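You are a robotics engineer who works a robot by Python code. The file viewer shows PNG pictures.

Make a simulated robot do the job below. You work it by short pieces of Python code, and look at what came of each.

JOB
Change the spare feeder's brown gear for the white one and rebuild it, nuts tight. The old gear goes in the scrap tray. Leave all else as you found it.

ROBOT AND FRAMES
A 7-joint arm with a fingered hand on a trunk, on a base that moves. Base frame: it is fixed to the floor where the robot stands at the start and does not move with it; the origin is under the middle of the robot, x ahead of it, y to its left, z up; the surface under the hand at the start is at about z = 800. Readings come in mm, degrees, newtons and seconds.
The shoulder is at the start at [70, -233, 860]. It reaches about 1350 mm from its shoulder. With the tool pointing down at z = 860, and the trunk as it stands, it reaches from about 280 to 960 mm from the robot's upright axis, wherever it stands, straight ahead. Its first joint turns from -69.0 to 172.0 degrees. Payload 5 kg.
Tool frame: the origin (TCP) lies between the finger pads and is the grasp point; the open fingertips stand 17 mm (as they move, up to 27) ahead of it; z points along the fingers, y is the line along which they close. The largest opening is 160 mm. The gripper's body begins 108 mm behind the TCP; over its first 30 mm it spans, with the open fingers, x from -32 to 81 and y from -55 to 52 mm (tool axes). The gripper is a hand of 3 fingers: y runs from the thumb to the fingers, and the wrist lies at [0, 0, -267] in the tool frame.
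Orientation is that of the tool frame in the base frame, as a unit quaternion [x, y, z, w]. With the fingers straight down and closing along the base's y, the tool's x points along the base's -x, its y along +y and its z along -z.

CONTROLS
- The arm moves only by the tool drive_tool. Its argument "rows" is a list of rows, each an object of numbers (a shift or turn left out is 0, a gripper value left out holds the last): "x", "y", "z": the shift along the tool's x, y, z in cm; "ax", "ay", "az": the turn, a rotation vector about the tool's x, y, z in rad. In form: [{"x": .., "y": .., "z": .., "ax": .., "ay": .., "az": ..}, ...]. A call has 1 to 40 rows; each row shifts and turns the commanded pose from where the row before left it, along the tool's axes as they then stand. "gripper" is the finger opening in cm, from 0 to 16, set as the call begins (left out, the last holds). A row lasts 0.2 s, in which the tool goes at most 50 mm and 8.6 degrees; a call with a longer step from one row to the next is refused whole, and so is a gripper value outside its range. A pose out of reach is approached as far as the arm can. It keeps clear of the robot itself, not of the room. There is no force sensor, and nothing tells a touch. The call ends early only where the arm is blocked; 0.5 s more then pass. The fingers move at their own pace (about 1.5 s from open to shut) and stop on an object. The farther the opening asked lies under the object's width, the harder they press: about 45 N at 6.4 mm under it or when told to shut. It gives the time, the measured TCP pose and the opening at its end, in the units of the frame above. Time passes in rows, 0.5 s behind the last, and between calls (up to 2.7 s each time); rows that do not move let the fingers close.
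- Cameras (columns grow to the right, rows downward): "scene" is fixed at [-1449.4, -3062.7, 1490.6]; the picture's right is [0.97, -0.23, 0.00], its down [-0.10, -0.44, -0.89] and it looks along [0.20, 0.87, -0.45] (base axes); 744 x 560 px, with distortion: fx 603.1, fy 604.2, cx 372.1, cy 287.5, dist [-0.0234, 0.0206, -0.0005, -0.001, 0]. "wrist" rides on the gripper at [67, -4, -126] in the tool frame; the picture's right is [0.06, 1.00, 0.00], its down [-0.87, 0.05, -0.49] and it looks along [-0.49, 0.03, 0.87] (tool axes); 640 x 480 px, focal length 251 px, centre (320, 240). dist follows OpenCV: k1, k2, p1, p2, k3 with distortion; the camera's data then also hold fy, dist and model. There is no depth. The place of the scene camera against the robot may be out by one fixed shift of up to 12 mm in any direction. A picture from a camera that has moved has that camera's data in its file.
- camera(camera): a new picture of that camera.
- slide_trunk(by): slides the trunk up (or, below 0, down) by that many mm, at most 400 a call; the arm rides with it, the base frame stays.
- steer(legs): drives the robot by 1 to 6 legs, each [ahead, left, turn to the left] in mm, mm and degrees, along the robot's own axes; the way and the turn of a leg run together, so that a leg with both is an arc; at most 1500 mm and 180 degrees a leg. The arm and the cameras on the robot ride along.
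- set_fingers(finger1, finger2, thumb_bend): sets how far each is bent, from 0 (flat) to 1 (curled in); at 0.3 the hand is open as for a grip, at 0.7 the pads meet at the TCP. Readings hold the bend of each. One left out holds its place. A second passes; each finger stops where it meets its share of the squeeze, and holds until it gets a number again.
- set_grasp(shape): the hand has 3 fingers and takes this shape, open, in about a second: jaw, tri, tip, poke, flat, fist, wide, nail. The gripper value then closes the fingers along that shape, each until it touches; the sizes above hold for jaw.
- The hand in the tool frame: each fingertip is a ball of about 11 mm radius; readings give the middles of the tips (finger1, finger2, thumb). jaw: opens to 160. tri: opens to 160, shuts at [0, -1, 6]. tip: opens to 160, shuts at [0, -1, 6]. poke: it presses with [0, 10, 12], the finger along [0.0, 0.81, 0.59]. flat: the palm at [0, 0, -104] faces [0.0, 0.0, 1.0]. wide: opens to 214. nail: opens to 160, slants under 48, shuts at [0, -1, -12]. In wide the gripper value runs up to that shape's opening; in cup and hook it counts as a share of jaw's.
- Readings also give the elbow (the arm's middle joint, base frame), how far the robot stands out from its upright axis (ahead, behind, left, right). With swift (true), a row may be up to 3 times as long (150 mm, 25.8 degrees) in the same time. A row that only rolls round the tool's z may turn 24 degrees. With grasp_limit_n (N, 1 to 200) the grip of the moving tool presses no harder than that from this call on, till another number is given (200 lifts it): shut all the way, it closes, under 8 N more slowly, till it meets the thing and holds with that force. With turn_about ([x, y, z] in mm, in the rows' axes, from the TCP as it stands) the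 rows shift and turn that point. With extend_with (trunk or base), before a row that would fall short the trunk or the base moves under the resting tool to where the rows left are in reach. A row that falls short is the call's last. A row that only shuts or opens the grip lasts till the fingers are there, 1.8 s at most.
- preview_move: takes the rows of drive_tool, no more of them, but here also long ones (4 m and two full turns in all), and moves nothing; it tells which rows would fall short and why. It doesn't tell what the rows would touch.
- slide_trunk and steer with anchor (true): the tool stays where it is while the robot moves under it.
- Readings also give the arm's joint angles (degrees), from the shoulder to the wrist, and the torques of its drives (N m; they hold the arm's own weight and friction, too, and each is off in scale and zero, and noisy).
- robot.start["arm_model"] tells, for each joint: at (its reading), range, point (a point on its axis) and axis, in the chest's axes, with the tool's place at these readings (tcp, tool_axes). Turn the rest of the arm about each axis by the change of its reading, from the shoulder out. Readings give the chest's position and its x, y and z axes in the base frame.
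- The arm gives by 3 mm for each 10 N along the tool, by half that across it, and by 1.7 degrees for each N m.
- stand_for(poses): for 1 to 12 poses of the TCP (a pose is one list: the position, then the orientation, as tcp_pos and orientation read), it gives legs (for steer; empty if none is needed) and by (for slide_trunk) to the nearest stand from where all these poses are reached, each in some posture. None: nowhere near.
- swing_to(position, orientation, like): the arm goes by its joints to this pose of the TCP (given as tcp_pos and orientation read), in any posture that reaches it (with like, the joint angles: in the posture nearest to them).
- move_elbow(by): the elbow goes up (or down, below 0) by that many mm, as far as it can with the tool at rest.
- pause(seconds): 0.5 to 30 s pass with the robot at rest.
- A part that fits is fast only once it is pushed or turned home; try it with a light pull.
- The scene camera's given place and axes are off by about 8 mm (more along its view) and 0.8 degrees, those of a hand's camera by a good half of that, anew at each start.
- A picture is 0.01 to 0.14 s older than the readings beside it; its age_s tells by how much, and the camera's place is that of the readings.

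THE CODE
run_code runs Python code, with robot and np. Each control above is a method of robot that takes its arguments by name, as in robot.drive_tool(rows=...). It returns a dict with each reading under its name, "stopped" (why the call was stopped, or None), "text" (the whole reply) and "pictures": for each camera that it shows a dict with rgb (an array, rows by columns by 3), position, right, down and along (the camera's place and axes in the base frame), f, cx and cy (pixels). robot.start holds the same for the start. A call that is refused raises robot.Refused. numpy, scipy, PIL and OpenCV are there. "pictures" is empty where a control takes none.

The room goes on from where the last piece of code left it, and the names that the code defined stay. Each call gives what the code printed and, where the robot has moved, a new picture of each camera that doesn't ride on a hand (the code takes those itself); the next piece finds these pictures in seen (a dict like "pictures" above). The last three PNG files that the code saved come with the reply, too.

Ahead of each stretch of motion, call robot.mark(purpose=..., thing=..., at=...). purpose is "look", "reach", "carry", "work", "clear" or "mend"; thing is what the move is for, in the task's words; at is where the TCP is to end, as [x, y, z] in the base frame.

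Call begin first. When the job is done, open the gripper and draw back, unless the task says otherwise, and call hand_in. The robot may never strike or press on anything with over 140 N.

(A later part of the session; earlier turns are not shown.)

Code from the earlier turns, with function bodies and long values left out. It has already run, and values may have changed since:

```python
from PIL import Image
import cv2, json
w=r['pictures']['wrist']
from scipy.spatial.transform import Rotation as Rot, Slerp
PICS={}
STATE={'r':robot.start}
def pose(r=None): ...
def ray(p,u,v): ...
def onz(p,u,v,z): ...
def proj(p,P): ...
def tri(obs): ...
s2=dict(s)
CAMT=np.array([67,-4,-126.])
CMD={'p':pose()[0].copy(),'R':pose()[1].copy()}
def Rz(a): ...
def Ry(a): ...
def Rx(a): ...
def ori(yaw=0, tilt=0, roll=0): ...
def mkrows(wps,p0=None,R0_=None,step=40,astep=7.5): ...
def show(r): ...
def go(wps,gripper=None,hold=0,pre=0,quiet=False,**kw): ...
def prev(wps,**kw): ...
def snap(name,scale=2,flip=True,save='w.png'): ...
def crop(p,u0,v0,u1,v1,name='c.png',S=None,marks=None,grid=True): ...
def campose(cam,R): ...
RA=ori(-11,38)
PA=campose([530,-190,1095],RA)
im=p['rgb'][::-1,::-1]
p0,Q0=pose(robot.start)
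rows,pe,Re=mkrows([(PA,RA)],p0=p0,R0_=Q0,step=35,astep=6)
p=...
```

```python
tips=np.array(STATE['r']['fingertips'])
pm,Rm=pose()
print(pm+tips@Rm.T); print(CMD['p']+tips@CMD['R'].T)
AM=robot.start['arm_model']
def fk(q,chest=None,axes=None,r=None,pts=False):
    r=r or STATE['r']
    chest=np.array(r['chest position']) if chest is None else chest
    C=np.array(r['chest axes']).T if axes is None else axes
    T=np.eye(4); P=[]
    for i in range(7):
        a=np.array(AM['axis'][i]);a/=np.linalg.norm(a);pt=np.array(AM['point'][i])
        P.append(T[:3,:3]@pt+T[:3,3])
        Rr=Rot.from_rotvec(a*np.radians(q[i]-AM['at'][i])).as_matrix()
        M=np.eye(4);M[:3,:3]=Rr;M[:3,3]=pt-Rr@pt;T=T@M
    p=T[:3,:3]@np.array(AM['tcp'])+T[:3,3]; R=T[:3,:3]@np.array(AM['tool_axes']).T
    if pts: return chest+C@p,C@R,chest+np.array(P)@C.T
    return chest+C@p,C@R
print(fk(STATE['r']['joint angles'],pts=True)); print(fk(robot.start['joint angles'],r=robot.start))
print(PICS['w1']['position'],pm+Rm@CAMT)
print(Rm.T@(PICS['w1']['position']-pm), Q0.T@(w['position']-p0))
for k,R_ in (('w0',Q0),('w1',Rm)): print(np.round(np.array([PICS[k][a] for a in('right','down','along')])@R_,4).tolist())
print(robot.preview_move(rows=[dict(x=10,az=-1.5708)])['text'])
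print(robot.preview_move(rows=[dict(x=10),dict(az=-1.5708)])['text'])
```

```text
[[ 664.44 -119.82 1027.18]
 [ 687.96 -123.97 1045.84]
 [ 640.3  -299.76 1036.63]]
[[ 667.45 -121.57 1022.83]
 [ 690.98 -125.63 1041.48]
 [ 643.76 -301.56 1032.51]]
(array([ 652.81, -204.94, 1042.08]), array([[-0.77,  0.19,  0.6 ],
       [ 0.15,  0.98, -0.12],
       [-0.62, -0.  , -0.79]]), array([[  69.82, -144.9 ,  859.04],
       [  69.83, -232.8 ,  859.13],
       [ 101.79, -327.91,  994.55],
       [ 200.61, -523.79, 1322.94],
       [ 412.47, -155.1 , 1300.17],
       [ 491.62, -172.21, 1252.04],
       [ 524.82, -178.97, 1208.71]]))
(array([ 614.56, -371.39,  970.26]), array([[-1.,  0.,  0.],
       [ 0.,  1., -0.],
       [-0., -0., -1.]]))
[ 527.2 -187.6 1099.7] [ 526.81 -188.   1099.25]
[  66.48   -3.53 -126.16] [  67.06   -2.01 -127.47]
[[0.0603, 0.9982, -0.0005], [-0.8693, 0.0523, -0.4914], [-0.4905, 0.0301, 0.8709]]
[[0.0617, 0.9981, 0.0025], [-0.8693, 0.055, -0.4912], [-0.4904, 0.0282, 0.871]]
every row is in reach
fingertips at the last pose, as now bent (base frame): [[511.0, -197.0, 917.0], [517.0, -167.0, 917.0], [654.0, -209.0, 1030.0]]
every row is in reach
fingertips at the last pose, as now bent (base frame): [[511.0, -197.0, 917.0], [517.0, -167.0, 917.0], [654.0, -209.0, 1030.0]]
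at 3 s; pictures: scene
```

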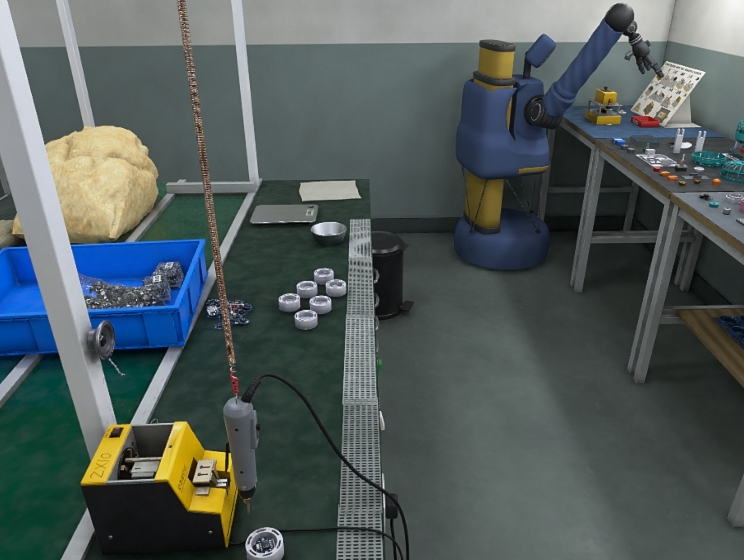

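```python
from scipy.optimize import least_squares
LIM=np.array(AM['range'])
def ik(P,R,q0,dz=0,wmid=0.02):
    ch=np.array(STATE['r']['chest position'])+[0,0,dz]
    mid=LIM.mean(1);half=(LIM[:,1]-LIM[:,0])/2
    def f(q):
        p,Q=fk(q,chest=ch)
        return np.r_[p-P,300*Rot.from_matrix(Q@R.T).as_rotvec(),3*((q-mid)/half)[:6]**3]
    s_=least_squares(f,np.clip(q0,LIM[:,0]+.1,LIM[:,1]-.1),bounds=(LIM[:,0],LIM[:,1]))
    return s_.x,np.linalg.norm(s_.fun[:6]),fk(s_.x,chest=ch,pts=True)[2][3]
q0=np.array(robot.start['joint angles'])
for dz in (0,150,300,450):
    print(dz)
    for P in ([415,-170,860],[415,-170,1050],[420,60,880],[620,-45,815],[400,-430,860]):
        q,e,el=ik(np.array(P),ori(-10),q0,dz); print('  ',P,q.round(0),round(e,1),el.round(0))
prev([([390,-180,1060],ori(-10))])
```

```text
0
   [415, -170, 860] [ 153.   44. -106.  140.  -73.   50.  107.] 0.0 [ 275. -596. 1237.]
   [415, -170, 1050] [ 170.   37. -115.  122.  -84.   66.   85.] 11.6 [ 167. -539. 1321.]
   [420, 60, 880] [146.  20. -96. 127. -63.  49. 127.] 0.0 [ 376. -386. 1306.]
   [620, -45, 815] [ 142.   24. -117.  115.  -66.   40.   99.] 0.0 [ 411. -428. 1262.]
   [400, -430, 860] [ 170.   55. -140.  136.  -84.   44.   72.] 81.0 [ 157. -680. 1189.]
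150
   [415, -170, 860] [ 164.   24. -147.  144.  -33.   34.  111.] 29.0 [ 244. -442. 1502.]
   [415, -170, 1050] [ 157.   43. -107.  136.  -75.   55.  103.] 0.0 [ 250. -590. 1405.]
   [420, 60, 880] [ 135.   16. -100.  135.  -59.   32.  134.] 0.0 [ 466. -351. 1391.]
   [620, -45, 815] [ 129.   24. -117.  121.  -64.   25.  104.] 0.0 [ 492. -434. 1323.]
   [400, -430, 860] [ 169.   67. -147.  144.  -84.   31.   74.] 23.7 [ 145. -742. 1236.]
300
   [415, -170, 860] [ 141.   22. -147.  144.  -36.   13.  111.] 41.6 [ 426. -423. 1551.]
   [415, -170, 1050] [ 169.   25. -146.  144.  -34.   38.  111.] 18.1 [ 196. -455. 1661.]
   [420, 60, 880] [ 122.   10. -108.  138.  -58.   13.  136.] 0.0 [ 550. -293. 1447.]
   [620, -45, 815] [ 114.   24. -119.  121.  -63.   10.  104.] 0.0 [ 559. -427. 1360.]
   [400, -430, 860] [ 151.   79. -147.  144.  -84.   11.   70.] 17.4 [ 161. -780. 1258.]
450
   [415, -170, 860] [ 119.   22. -147.  144.  -41.  -13.  111.] 9.9 [ 548. -425. 1536.]
   [415, -170, 1050] [ 147.   22. -147.  144.  -35.   19.  111.] 42.6 [ 381. -426. 1736.]
   [420, 60, 880] [ 106.    6. -117.  134.  -61.   -5.  133.] 0.0 [ 614. -255. 1451.]
   [620, -45, 815] [  99.   23. -120.  115.  -63.   -3.   99.] 0.0 [ 596. -422. 1372.]
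   [400, -430, 860] [  91.   82. -107.  142.  -80.  -12.   68.] 0.1 [ 180. -785. 1301.]
7 would fall short: row 5, 6, 7 (row 5: joint 1, 5 at its end (1 is at the shoulder); short by 38.0 mm and 5.0 degrees; another posture of the arm reaches the last pose; with extend_with the robot looks for a place from which the rows are in reach)
fingertips at the last pose, as now bent (base frame): [[390.0, -87.0, 1055.0], [419.0, -92.0, 1055.0], [372.0, -269.0, 1056.0]]
at 3 s; pictures: scene
```

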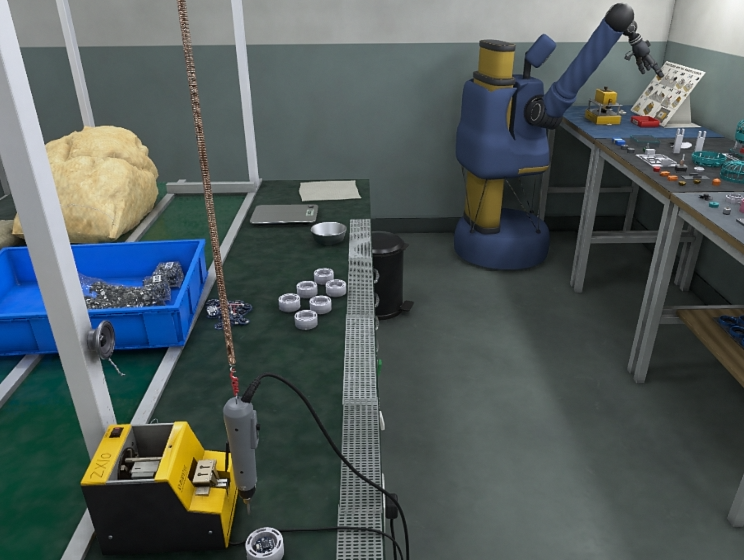

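```python
targets=[[415,-170,860],[415,-170,1080],[330,-170,1050],[420,80,860],[620,-45,815],[400,-400,820],[575,-320,860]]
def ik2(P,R,q0,sh):
    ch=np.array(STATE['r']['chest position'])+sh
    mid=LIM.mean(1);half=(LIM[:,1]-LIM[:,0])/2
    def f(q):
        p,Q=fk(q,chest=ch)
        return np.r_[p-P,300*Rot.from_matrix(Q@R.T).as_rotvec(),3*((q-mid)/half)[:6]**3]
    s_=least_squares(f,q0,bounds=(LIM[:,0],LIM[:,1]),max_nfev=150)
    return s_.x,np.linalg.norm(s_.fun[:6]),fk(s_.x,chest=ch,pts=True)[2][3]
qs=np.array([135,24,-110,115,-60,30,100.])
for sh in ([-200,0,200],[-200,-100,200],[-250,-100,250],[-250,0,300],[-200,-200,200]):
    print(sh)
    for P in targets:
        q,e,el=ik2(np.array(P),ori(-10),qs,np.array(sh)); print('  ',P,q.round(0),round(e,1),el.round(0),'margin',np.minimum(q-LIM[:,0],LIM[:,1]-q).min().round(0))
print(onz(s2,385,318,0),onz(s2,405,318,0),onz(s2,500,232,0),onz(s2,420,232,0))
```

```text
[-200, 0, 200]
   [415, -170, 860] [ 131.   37. -122.  125.  -67.   23.   94.] 0.0 [ 238. -545. 1349.] margin 17.0
   [415, -170, 1080] [ 151.   32. -125.  115.  -72.   46.   84.] 0.0 [ 125. -508. 1479.] margin 12.0
   [330, -170, 1050] [ 151.   38. -118.  128.  -72.   44.   95.] 0.0 [ 111. -555. 1453.] margin 12.0
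   [420, 80, 860] [ 127.   12. -114.  114.  -61.   26.  111.] 0.0 [ 326. -316. 1379.] margin 23.0
   [620, -45, 815] [ 119.   17. -124.   92.  -65.   27.   83.] 0.0 [ 356. -365. 1310.] margin 19.0
   [400, -400, 820] [ 134.   60. -131.  124.  -78.   16.   68.] 0.0 [ 106. -705. 1253.] margin 6.0
   [575, -320, 860] [ 128.   40. -130.  101.  -71.   25.   65.] 0.0 [ 236. -573. 1319.] margin 13.0
[-200, -100, 200]
   [415, -170, 860] [ 129.   27. -118.  122.  -64.   24.  102.] 0.0 [ 284. -558. 1367.] margin 20.0
   [415, -170, 1080] [ 148.   25. -119.  113.  -68.   47.   94.] 0.0 [ 164. -538. 1493.] margin 16.0
   [330, -170, 1050] [ 147.   29. -112.  125.  -67.   44.  105.] 0.0 [ 160. -578. 1475.] margin 17.0
   [420, 80, 860] [ 126.    2. -112.  106.  -60.   29.  114.] 0.0 [ 335. -321. 1376.] margin 24.0
   [620, -45, 815] [ 118.    8. -122.   87.  -64.   29.   88.] 0.0 [ 372. -381. 1309.] margin 20.0
   [400, -400, 820] [ 130.   51. -126.  127.  -73.   17.   81.] 0.0 [ 172. -749. 1287.] margin 11.0
   [575, -320, 860] [ 127.   33. -127.  102.  -68.   26.   74.] 0.0 [ 273. -613. 1334.] margin 16.0
[-250, -100, 250]
   [415, -170, 860] [ 123.   26. -120.  116.  -64.   20.   98.] 0.0 [ 267. -545. 1377.] margin 20.0
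   [415, -170, 1080] [ 142.   23. -121.  110.  -67.   42.   92.] 0.0 [ 158. -526. 1516.] margin 17.0
   [330, -170, 1050] [ 142.   28. -115.  122.  -66.   38.  102.] 0.0 [ 151. -565. 1501.] margin 18.0
   [420, 80, 860] [ 120.    1. -115.  100.  -61.   26.  109.] 0.0 [ 313. -311. 1380.] margin 23.0
   [620, -45, 815] [ 113.    6. -123.   78.  -64.   28.   82.] 0.0 [ 346. -359. 1308.] margin 20.0
   [400, -400, 820] [ 123.   49. -126.  120.  -71.   13.   77.] 0.0 [ 162. -735. 1306.] margin 13.0
   [575, -320, 860] [ 121.   31. -127.   95.  -68.   24.   70.] 0.0 [ 260. -593. 1344.] margin 16.0
[-250, 0, 300]
   [415, -170, 860] [ 119.   35. -122.  119.  -66.   14.   89.] 0.0 [ 244. -533. 1375.] margin 18.0
   [415, -170, 1080] [ 141.   33. -125.  115.  -69.   36.   85.] 0.0 [ 147. -510. 1523.] margin 15.0
   [330, -170, 1050] [ 140.   38. -120.  127.  -69.   32.   95.] 0.0 [ 132. -550. 1503.] margin 15.0
   [420, 80, 860] [ 117.   11. -117.  108.  -61.   19.  106.] 0.0 [ 325. -303. 1397.] margin 23.0
   [620, -45, 815] [ 109.   15. -123.   83.  -65.   22.   78.] 0.0 [ 346. -347. 1323.] margin 19.0
   [400, -400, 820] [ 119.   58. -126.  117.  -73.    8.   65.] 0.0 [ 112. -695. 1294.] margin 11.0
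   [575, -320, 860] [ 117.   39. -127.   94.  -69.   19.   62.] 0.0 [ 238. -560. 1345.] margin 15.0
[-200, -200, 200]
   [415, -170, 860] [ 127.   17. -115.  118.  -62.   25.  109.] 0.0 [ 315. -564. 1377.] margin 22.0
   [415, -170, 1080] [ 146.   16. -115.  109.  -65.   48.  101.] 0.0 [ 193. -558. 1503.] margin 19.0
   [330, -170, 1050] [ 144.   20. -108.  120.  -64.   44.  113.] 0.0 [ 196. -591. 1490.] margin 20.0
   [420, 80, 860] [ 125.   -7. -111.   96.  -61.   32.  115.] 0.0 [ 331. -327. 1364.] margin 16.0
   [620, -45, 815] [ 117.   -1. -121.   80.  -64.   32.   91.] 0.0 [ 377. -390. 1300.] margin 20.0
   [400, -400, 820] [ 127.   41. -122.  128.  -68.   18.   93.] 0.0 [ 236. -776. 1315.] margin 16.0
   [575, -320, 860] [ 126.   25. -125.  101.  -66.   28.   82.] 0.0 [ 307. -641. 1346.] margin 18.0
[-866.55 -608.59    0.  ] [-772.09 -630.57    0.  ] [108.04 281.91   0.  ] [-396.35  398.38    0.  ]
at 3 s; pictures: none, as the robot has not moved
```

```python
robot.mark(purpose='reach',thing='the spare feeder (take a working stand)',at=[455,-309,1041])
r=robot.slide_trunk(by=200,anchor=True); STATE['r']=r; show(r)
r=robot.steer(legs=[[-200,-100,0]]); STATE['r']=r; print(r['text'])
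import re
def cmdpose():
    # commanded TCP as the preview reports it (from the fingertips)
    t=robot.preview_move(rows=[dict(x=0)])['text']
    P=np.array(json.loads(re.search(r'base frame\): (\[\[.*\]\])',t).group(1)))
    return P
P=cmdpose(); pm,Rm=pose(); tips=np.array(STATE['r']['fingertips'])
print(P-(pm+tips@Rm.T))
```

```text
t 6.2 tcp [ 656.  -209.5 1039. ] err [-2.74  1.45  2.04] aerr [ 0.19  0.13 -0.1 ] w 159.9 stop None
   q [155.2, 34.9, -127.5, 136.4, -66.9, 1.9, 102.9] tq [26.75, -12.01, 18.39, -13.52, -0.65, -1.29, -0.23]
clock: 8.3
tcp_pos: [449.3, -315.5, 1041.3]
orientation: [0.096, 0.94, -0.034, 0.324]
width: 159.9
shape: jaw
bend: [0.3, 0.3, 0.3]
fingertips: [[15.4, 89.4, 5.9], [-14.9, 89.9, 5.9], [0.7, -91.8, 5.1]]
joint angles: [155.3, 35.0, -127.5, 136.4, -66.9, 1.9, 102.9]
joint torques: [23.74, -11.93, 17.41, -13.49, -0.45, -1.42, -0.05]
elbow: [78.3, -635.1, 1483.8]
trunk travel left (down, up): [-450.0, 490.0]
robot x, y, heading: [-207.7, -101.1, -0.5]
stands out: [705.0, 280.0, 280.0, 633.0]
chest position: [-204.0, -105.6, 1059.5]
chest axes: [[1.0, -0.0076, -0.0025], [0.0076, 1.0, 0.0039], [0.0024, -0.0039, 1.0]]
[[-1.1   0.26 -1.01]
 [-0.58  0.58 -1.68]
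 [-0.23 -0.07 -1.01]]
at 8 s; pictures: scene
```

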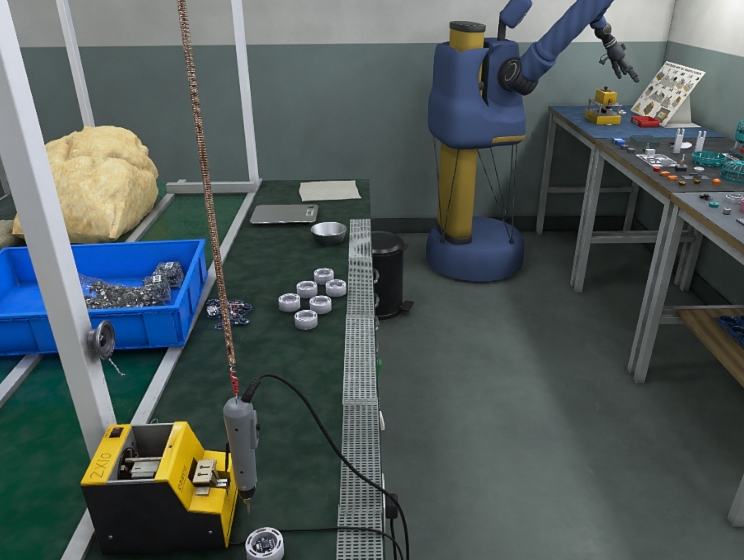

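```python
rng=np.random.default_rng(0)
def sync(n=14,apply=True):
    obs=[]
    for i in range(n):
        d=rng.uniform(-15,15,3); a=rng.uniform(-.9,.9,3)*np.array([.3,.3,1.5])
        t=robot.preview_move(rows=[dict(x=d[0],y=d[1],z=d[2],ax=a[0],ay=a[1],az=a[2])])['text']
        obs.append((d*10,Rot.from_rotvec(a).as_matrix(),np.array(json.loads(re.search(r'base frame\): (\[\[.*\]\])',t).group(1)))))
    pm,Rm=pose(); t0=np.array(STATE['r']['fingertips'])
    def f(x):
        R=Rot.from_rotvec(x[3:6]).as_matrix()@Rm; tp=t0+x[6:].reshape(3,3)
        return np.concatenate([(pm+x[:3]+R@d+tp@(R@A).T-P).ravel() for d,A,P in obs]+[x[6:]*1.0])
    s_=least_squares(f,np.zeros(15)); x=s_.x
    p=pm+x[:3];R=Rot.from_rotvec(x[3:6]).as_matrix()@Rm
    print('cmd',p,'vs mine',p-CMD['p'],np.degrees(Rot.from_matrix(R@CMD['R'].T).as_rotvec()),'meas-cmd',-x[:3],-np.degrees(x[3:6]),'rms',s_.fun.std().round(2))
    if apply: CMD['p'],CMD['R']=p,R
sync()
p=snap('w2',save='a.png')
P1=np.array([375,-190,1075.])
prev([(P1,ori(-10))])
robot.mark(purpose='reach',thing='the spare feeder',at=P1.tolist())
go([(P1,ori(-10))],step=30,astep=6)
p=snap('w3')
sync(apply=False)
```

```text
cmd [ 448.15 -315.58 1039.65] vs mine [-210.59 -104.63    2.69] [-0.02 -0.02 -0.67] meas-cmd [1.15 0.08 1.65] [-0.09 -0.01 -0.02] rms 0.27
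6 every row is in reach
fingertips at the last pose, as now bent (base frame): [[376.0, -99.0, 1069.0], [405.0, -104.0, 1069.0], [359.0, -281.0, 1070.0]]
t 10.6 tcp [ 376.1 -190.7 1072. ] err [ 1.1 -0.7 -3. ] aerr [0.02 0.23 0.02] w 159.9 stop None
   q [148.4, 27.8, -116.8, 118.1, -69.0, 46.0, 96.3] tq [30.69, -6.7, 19.67, -13.59, -0.07, -0.17, -0.15]
cmd [ 375.19 -189.88 1075.04] vs mine [0.19 0.12 0.04] [-0.03  0.01  0.01] meas-cmd [ 0.91 -0.82 -3.04] [0.05 0.22 0.01] rms 0.29
at 11 s; pictures: scene, a.png, w.png
```

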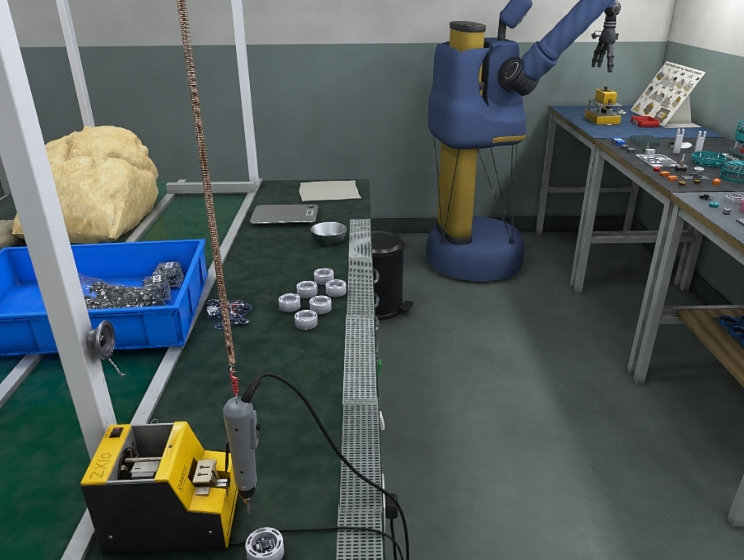

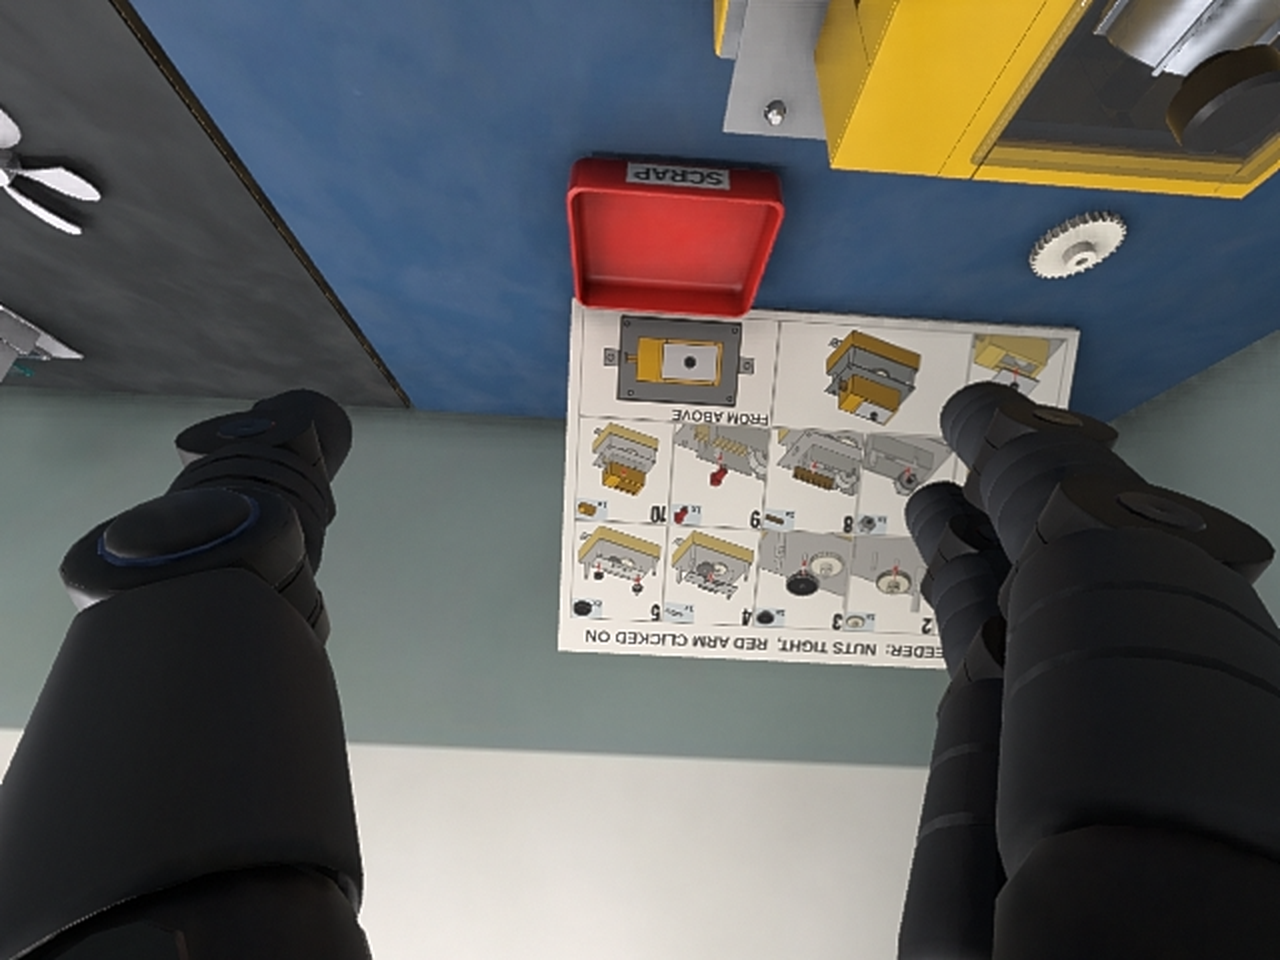

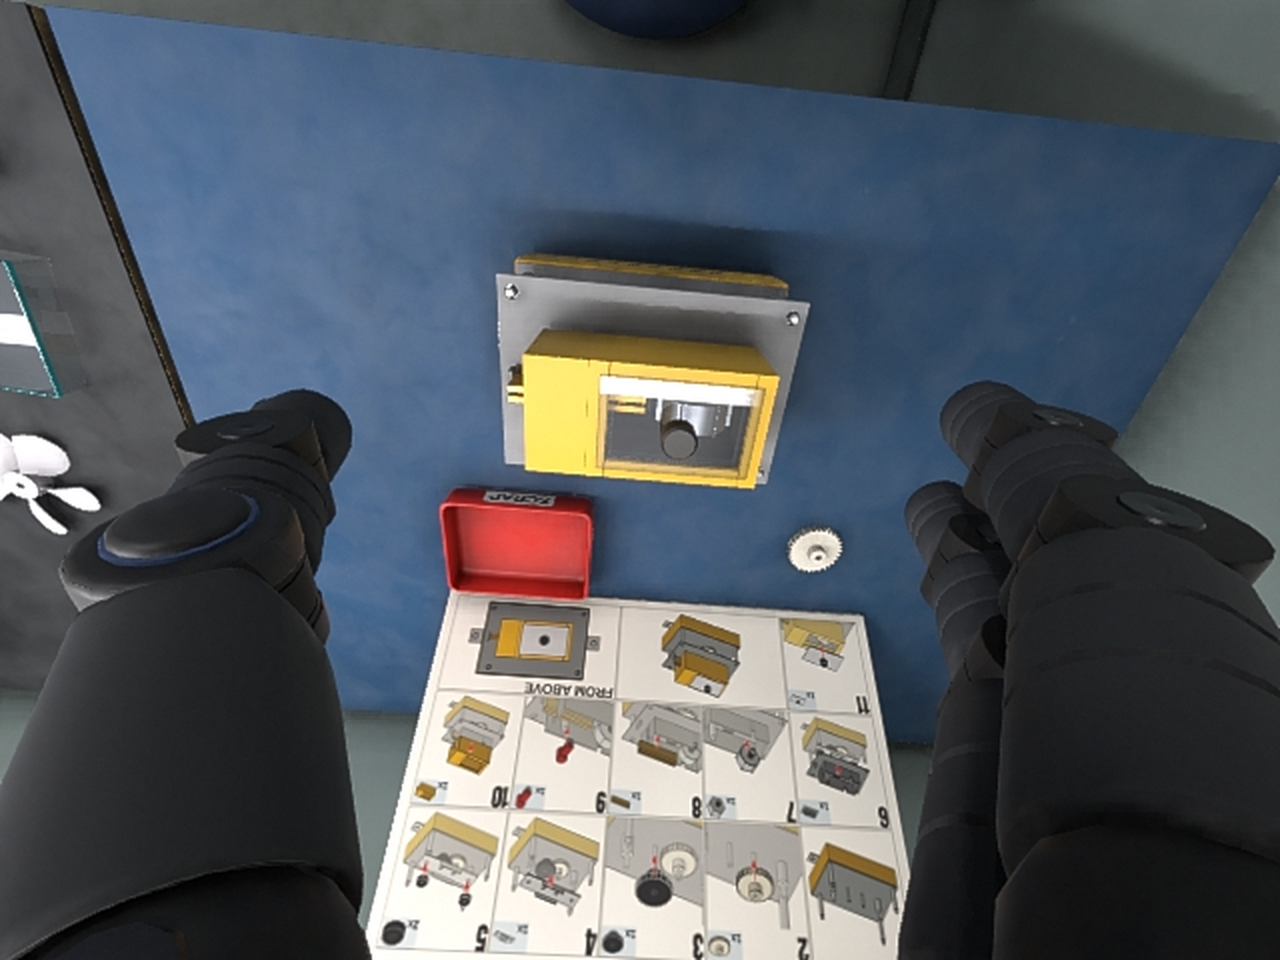

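```python
for k in ('w0','w1','w2','w3'):
    p=PICS[k]; 
    if 'R' in p: print(k,p['R'].T@(p['position']-p['tcp']))
print(CMD['R'].T@(PICS['w3']['position']-CMD['p']))
for i in range(3):
    r=robot.camera(camera='wrist'); print(r['pictures']['wrist']['position'],r['pictures']['wrist']['along'],r.get('tcp_pos'),np.abs(r['pictures']['wrist']['rgb'].astype(int)-PICS['w3']['rgb']).mean())
crop('w3',235,115,420,255,'a.png')
crop('w2',340,0,640,150,'b.png')
crop('w3',200,230,450,330,'c.png')
```

```text
w1 [  66.48   -3.53 -126.16]
w2 [  68.15   -3.31 -127.74]
w3 [  65.84   -3.83 -127.54]
[  64.13   -4.3  -124.8 ]
[ 311.1 -183.1 1199.8] [ 0.49 -0.05 -0.87] None 16.33648654513889
[ 311.1 -183.1 1199.8] [ 0.49 -0.05 -0.87] None 2.6990375434027776
[ 311.1 -183.1 1199.8] [ 0.49 -0.05 -0.87] None 8.380190972222222
at 11 s; pictures: a.png, b.png, c.png
```

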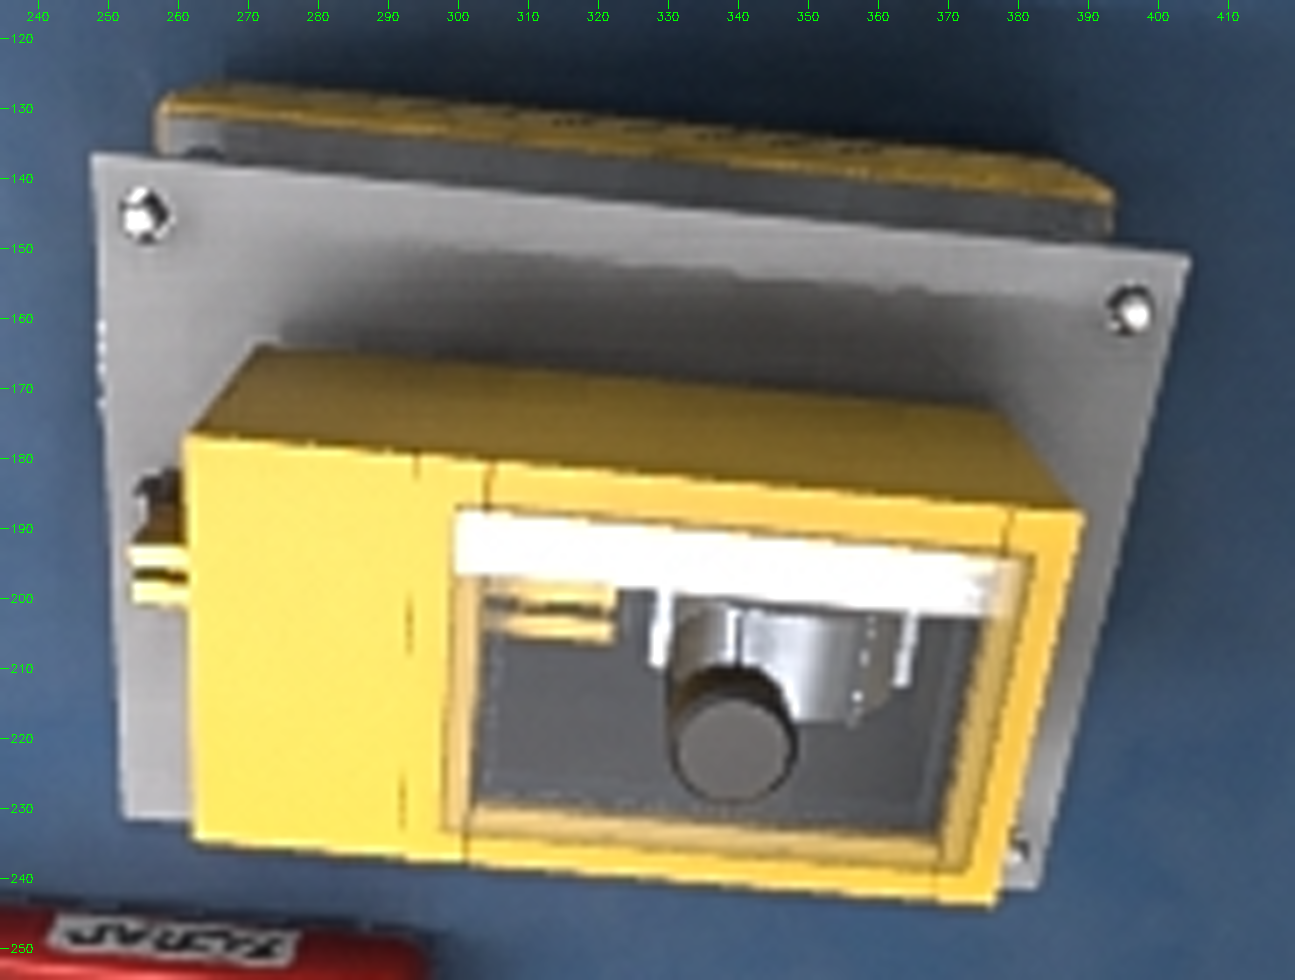

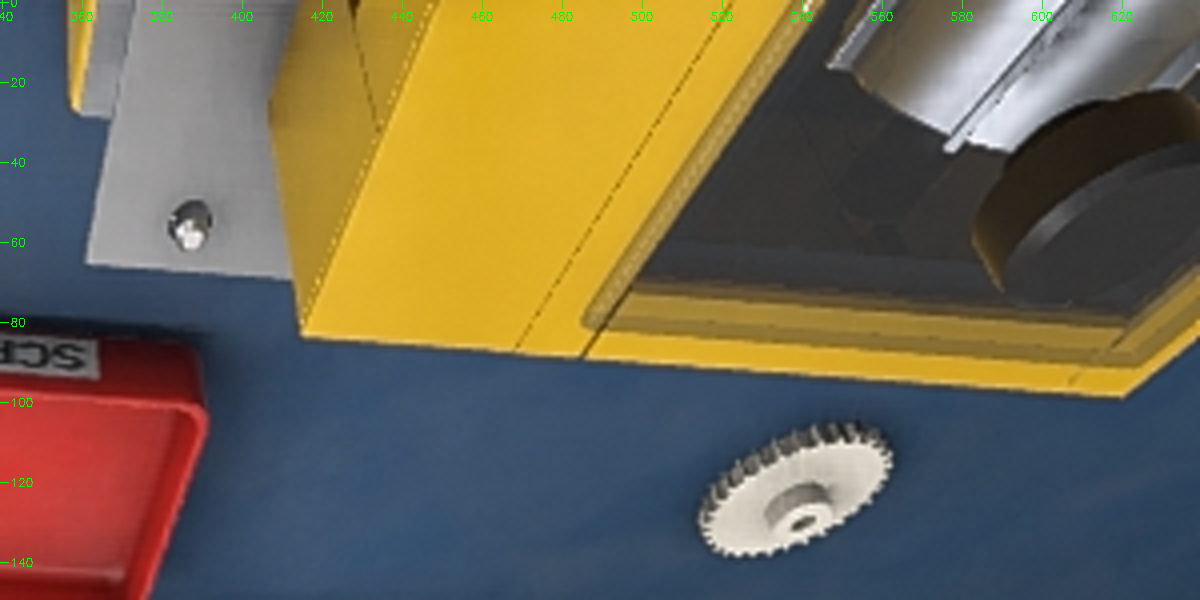

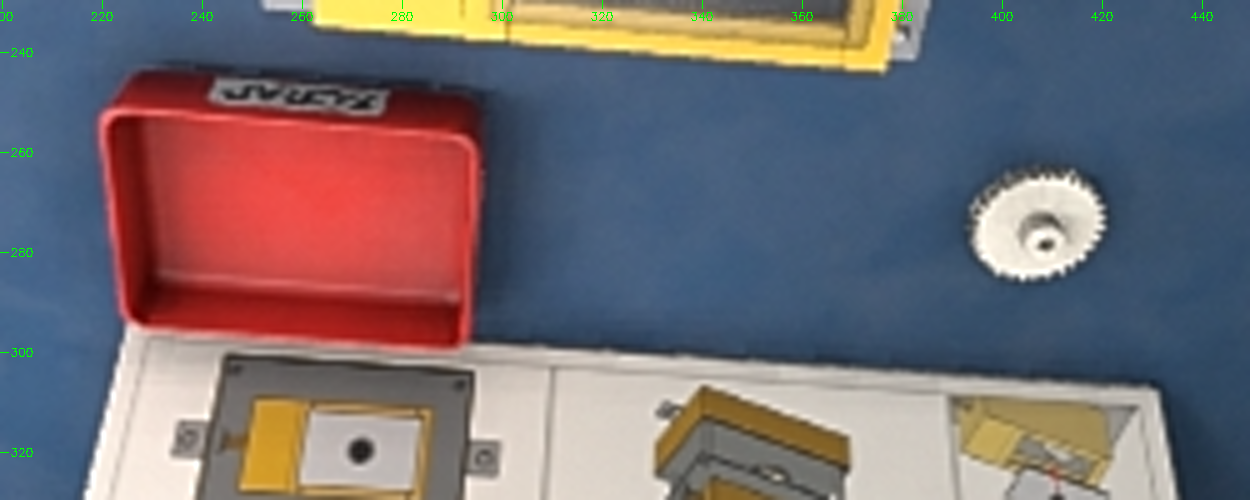

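```python
w0,w1,w2,w3=[PICS[k] for k in('w0','w1','w2','w3')]
print('deckFR',tri([(w3,252.2,231.5),(w2,360.8,65.3)]))
print('covFR',tri([(w3,262,234.3),(w2,414.7,83.3)]))
print('covFL',tri([(w3,376.5,244),(w2,620.3,98.8)]))
print('gear',tri([(w3,408.5,278.3),(w2,540.3,130.2),(w0,612.8,191)]))
crop('w0',560,150,640,220,'a.png')
im=w3['rgb'][::-1,::-1]
Image.fromarray(im[0:130,180:460]).resize((1680,780),Image.LANCZOS).save('b.png')
Image.fromarray(w0['rgb'][170:290,280:440][::-1,::-1]).resize((1440,1080),Image.LANCZOS).save('c.png')
```

```text
deckFR (array([ 450.72, -288.62,  901.03]), [3.48, 3.48])
covFR (array([ 428.35, -258.64,  957.77]), [3.2, 3.2])
covFL (array([ 454.15, -135.52,  957.8 ]), [3.45, 3.45])
gear (array([618.09, -48.83, 824.2 ]), [3.19, 4.46, 2.57])
at 11 s; pictures: a.png, b.png, c.png
```

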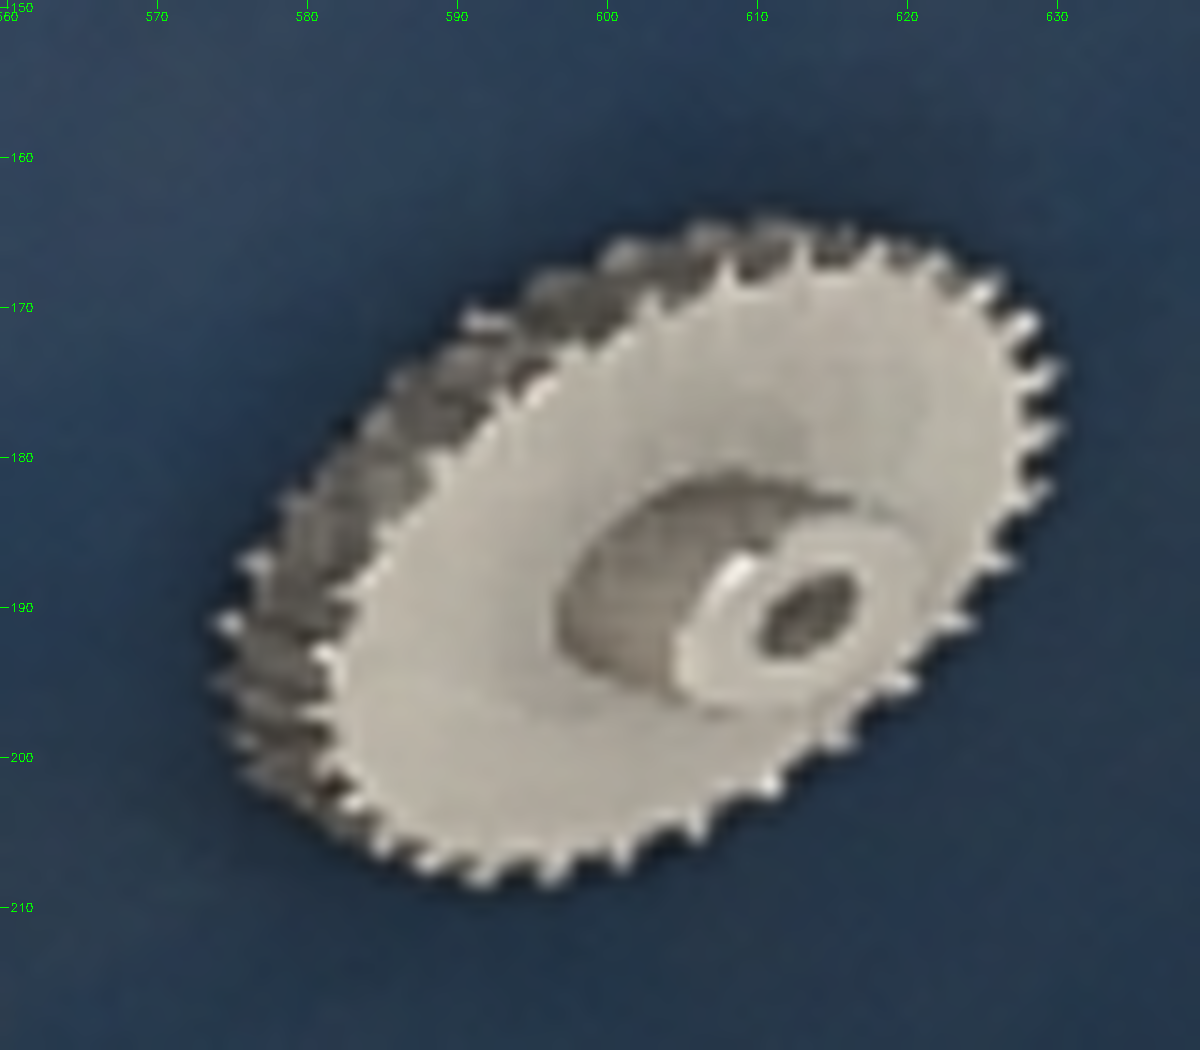

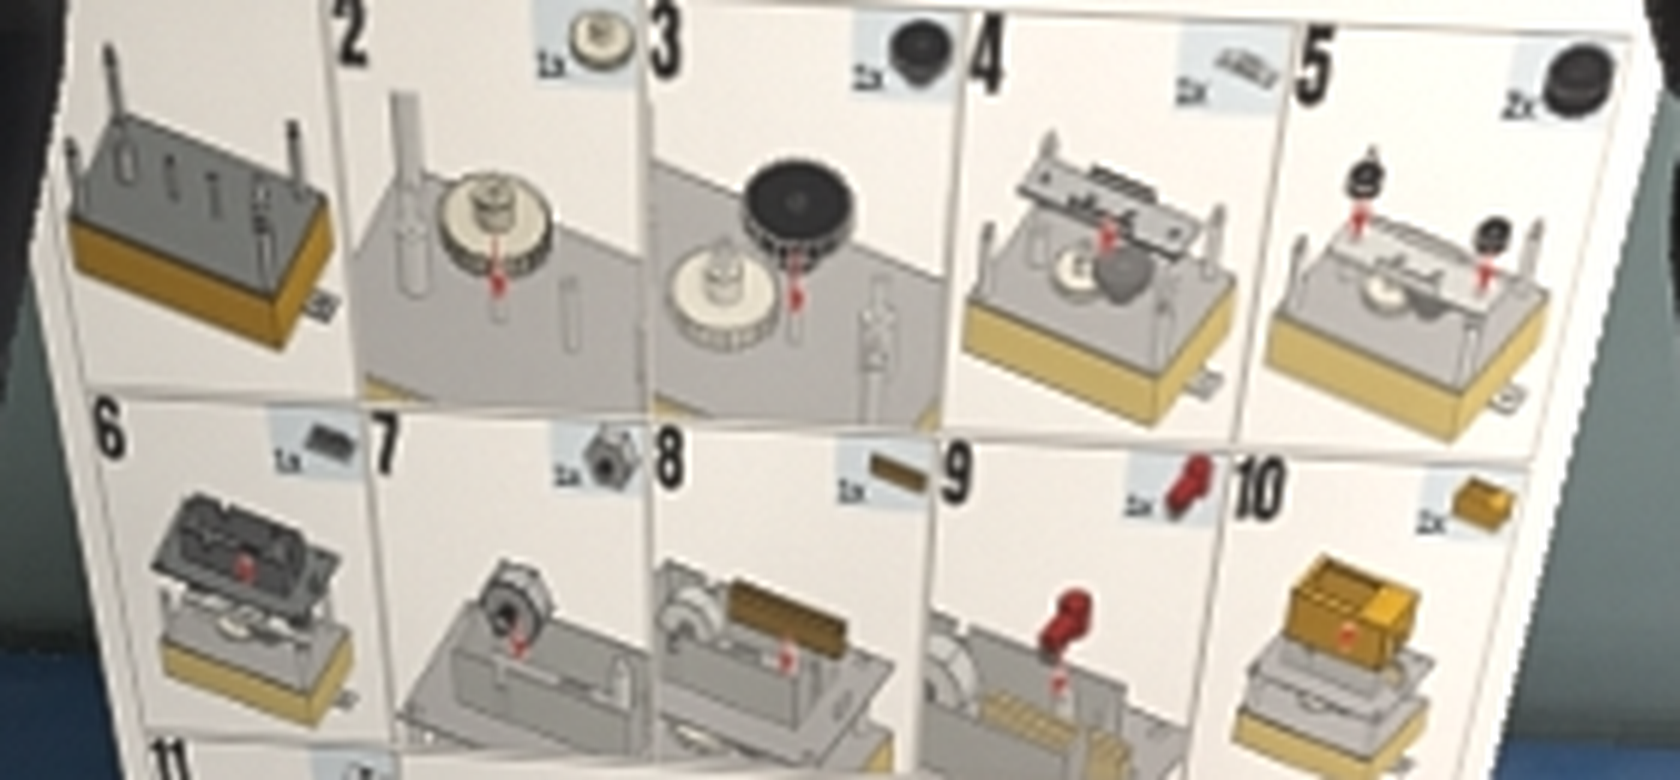

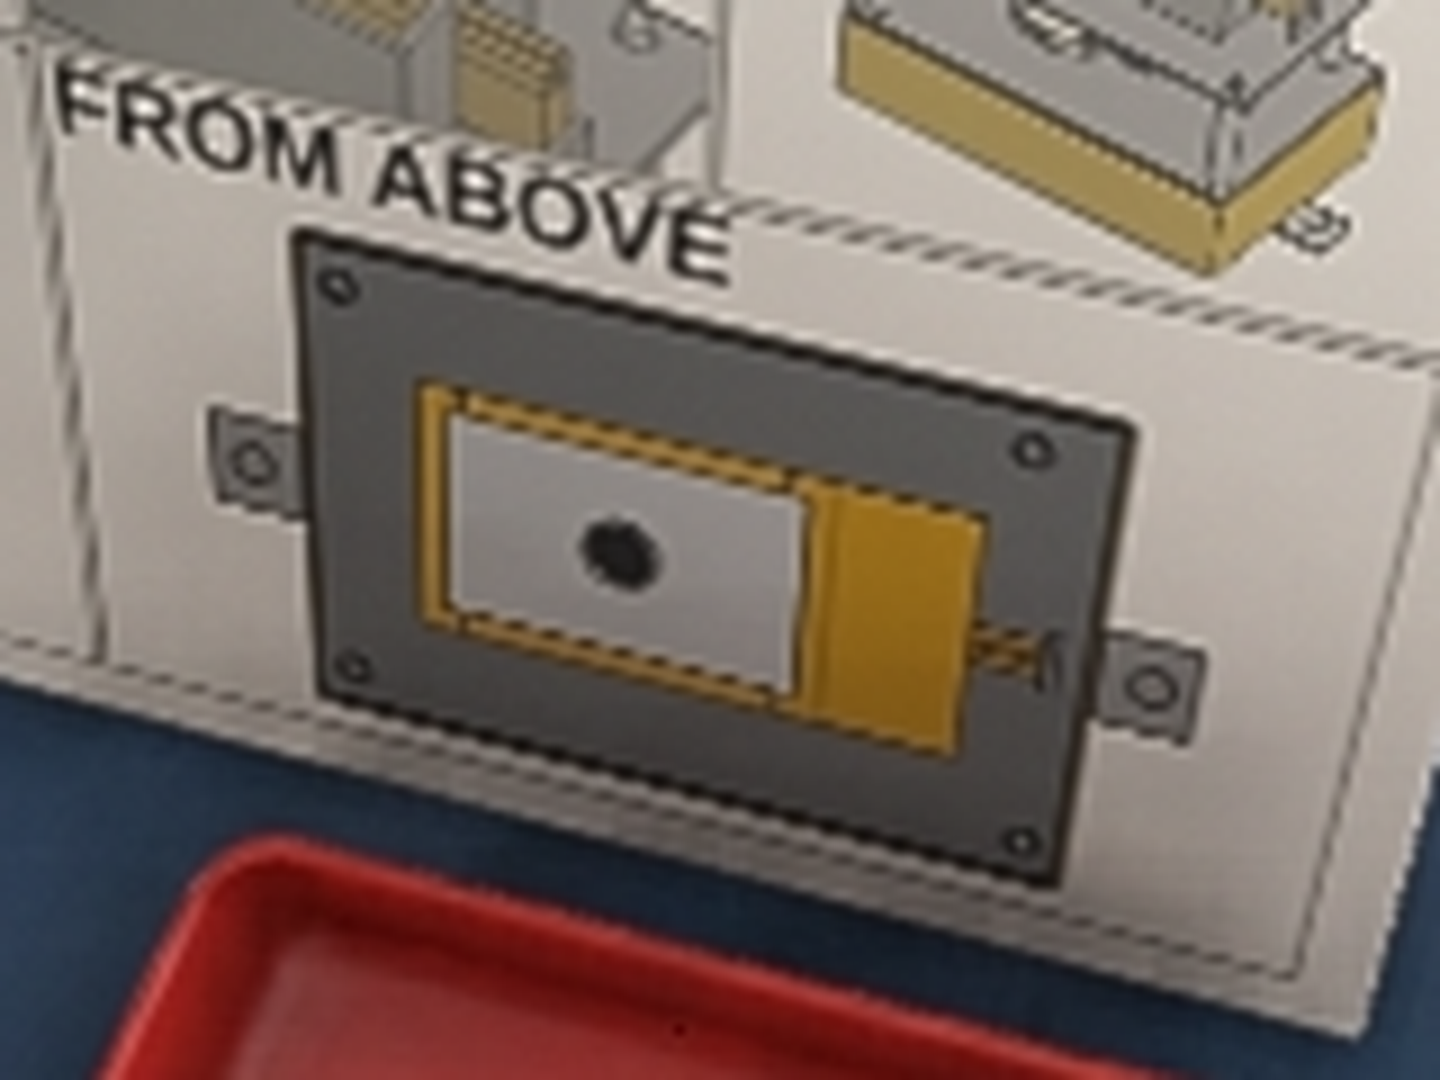

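```python
BL,e=tri([(w3,430.7,306.7),(w2,539.5,164),(w1,639-219/2.5,479-1113/2.5)]);print(BL,e)
BR,e=tri([(w0,289,175),(w1,639-1316/2.5,479-1198/2.5),(w3,225,295)]);print(BR,e)
T5,e=tri([(w2,280,325),(w3,184,474)]);print(T5,e)
ex=(BR-BL)/np.linalg.norm(BR-BL); ey=T5-BR; ey-=ex*(ey@ex); ey/=np.linalg.norm(ey); print(ex,ey,np.linalg.norm(BR-BL),(T5-BR)@ey)
def rect(p,O,ex,ey,W,H,sc):
    X,Y=np.meshgrid(np.arange(int(W*sc))/sc,np.arange(int(H*sc))/sc)
    P=O+X[...,None]*ex+Y[...,None]*ey
    uv=proj(p,P.reshape(-1,3)).reshape(X.shape+(2,)).astype(np.float32)
    return cv2.remap(p['rgb'],uv[...,0],uv[...,1],cv2.INTER_CUBIC),uv
O=BL+ey*310-ex*10
RS={k:rect(PICS[k],O,ex,-ey,440,320,2) for k in('w0','w1','w2','w3')}
Image.fromarray(np.vstack([np.hstack([RS['w0'][0],RS['w1'][0]]),np.hstack([RS['w2'][0],RS['w3'][0]])])).save('a.png')
```

```text
[705.69   3.38 812.08] [3.73, 3.66, 0.81]
[ 625.39 -406.53  817.52] [0.77, 2.63, 2.08]
[ 708.79 -409.52 1069.19] [6.84, 6.84]
[-0.19 -0.98  0.01] [ 0.31 -0.05  0.95] 417.73826344675996 264.9675273043576
at 11 s; pictures: a.png
```

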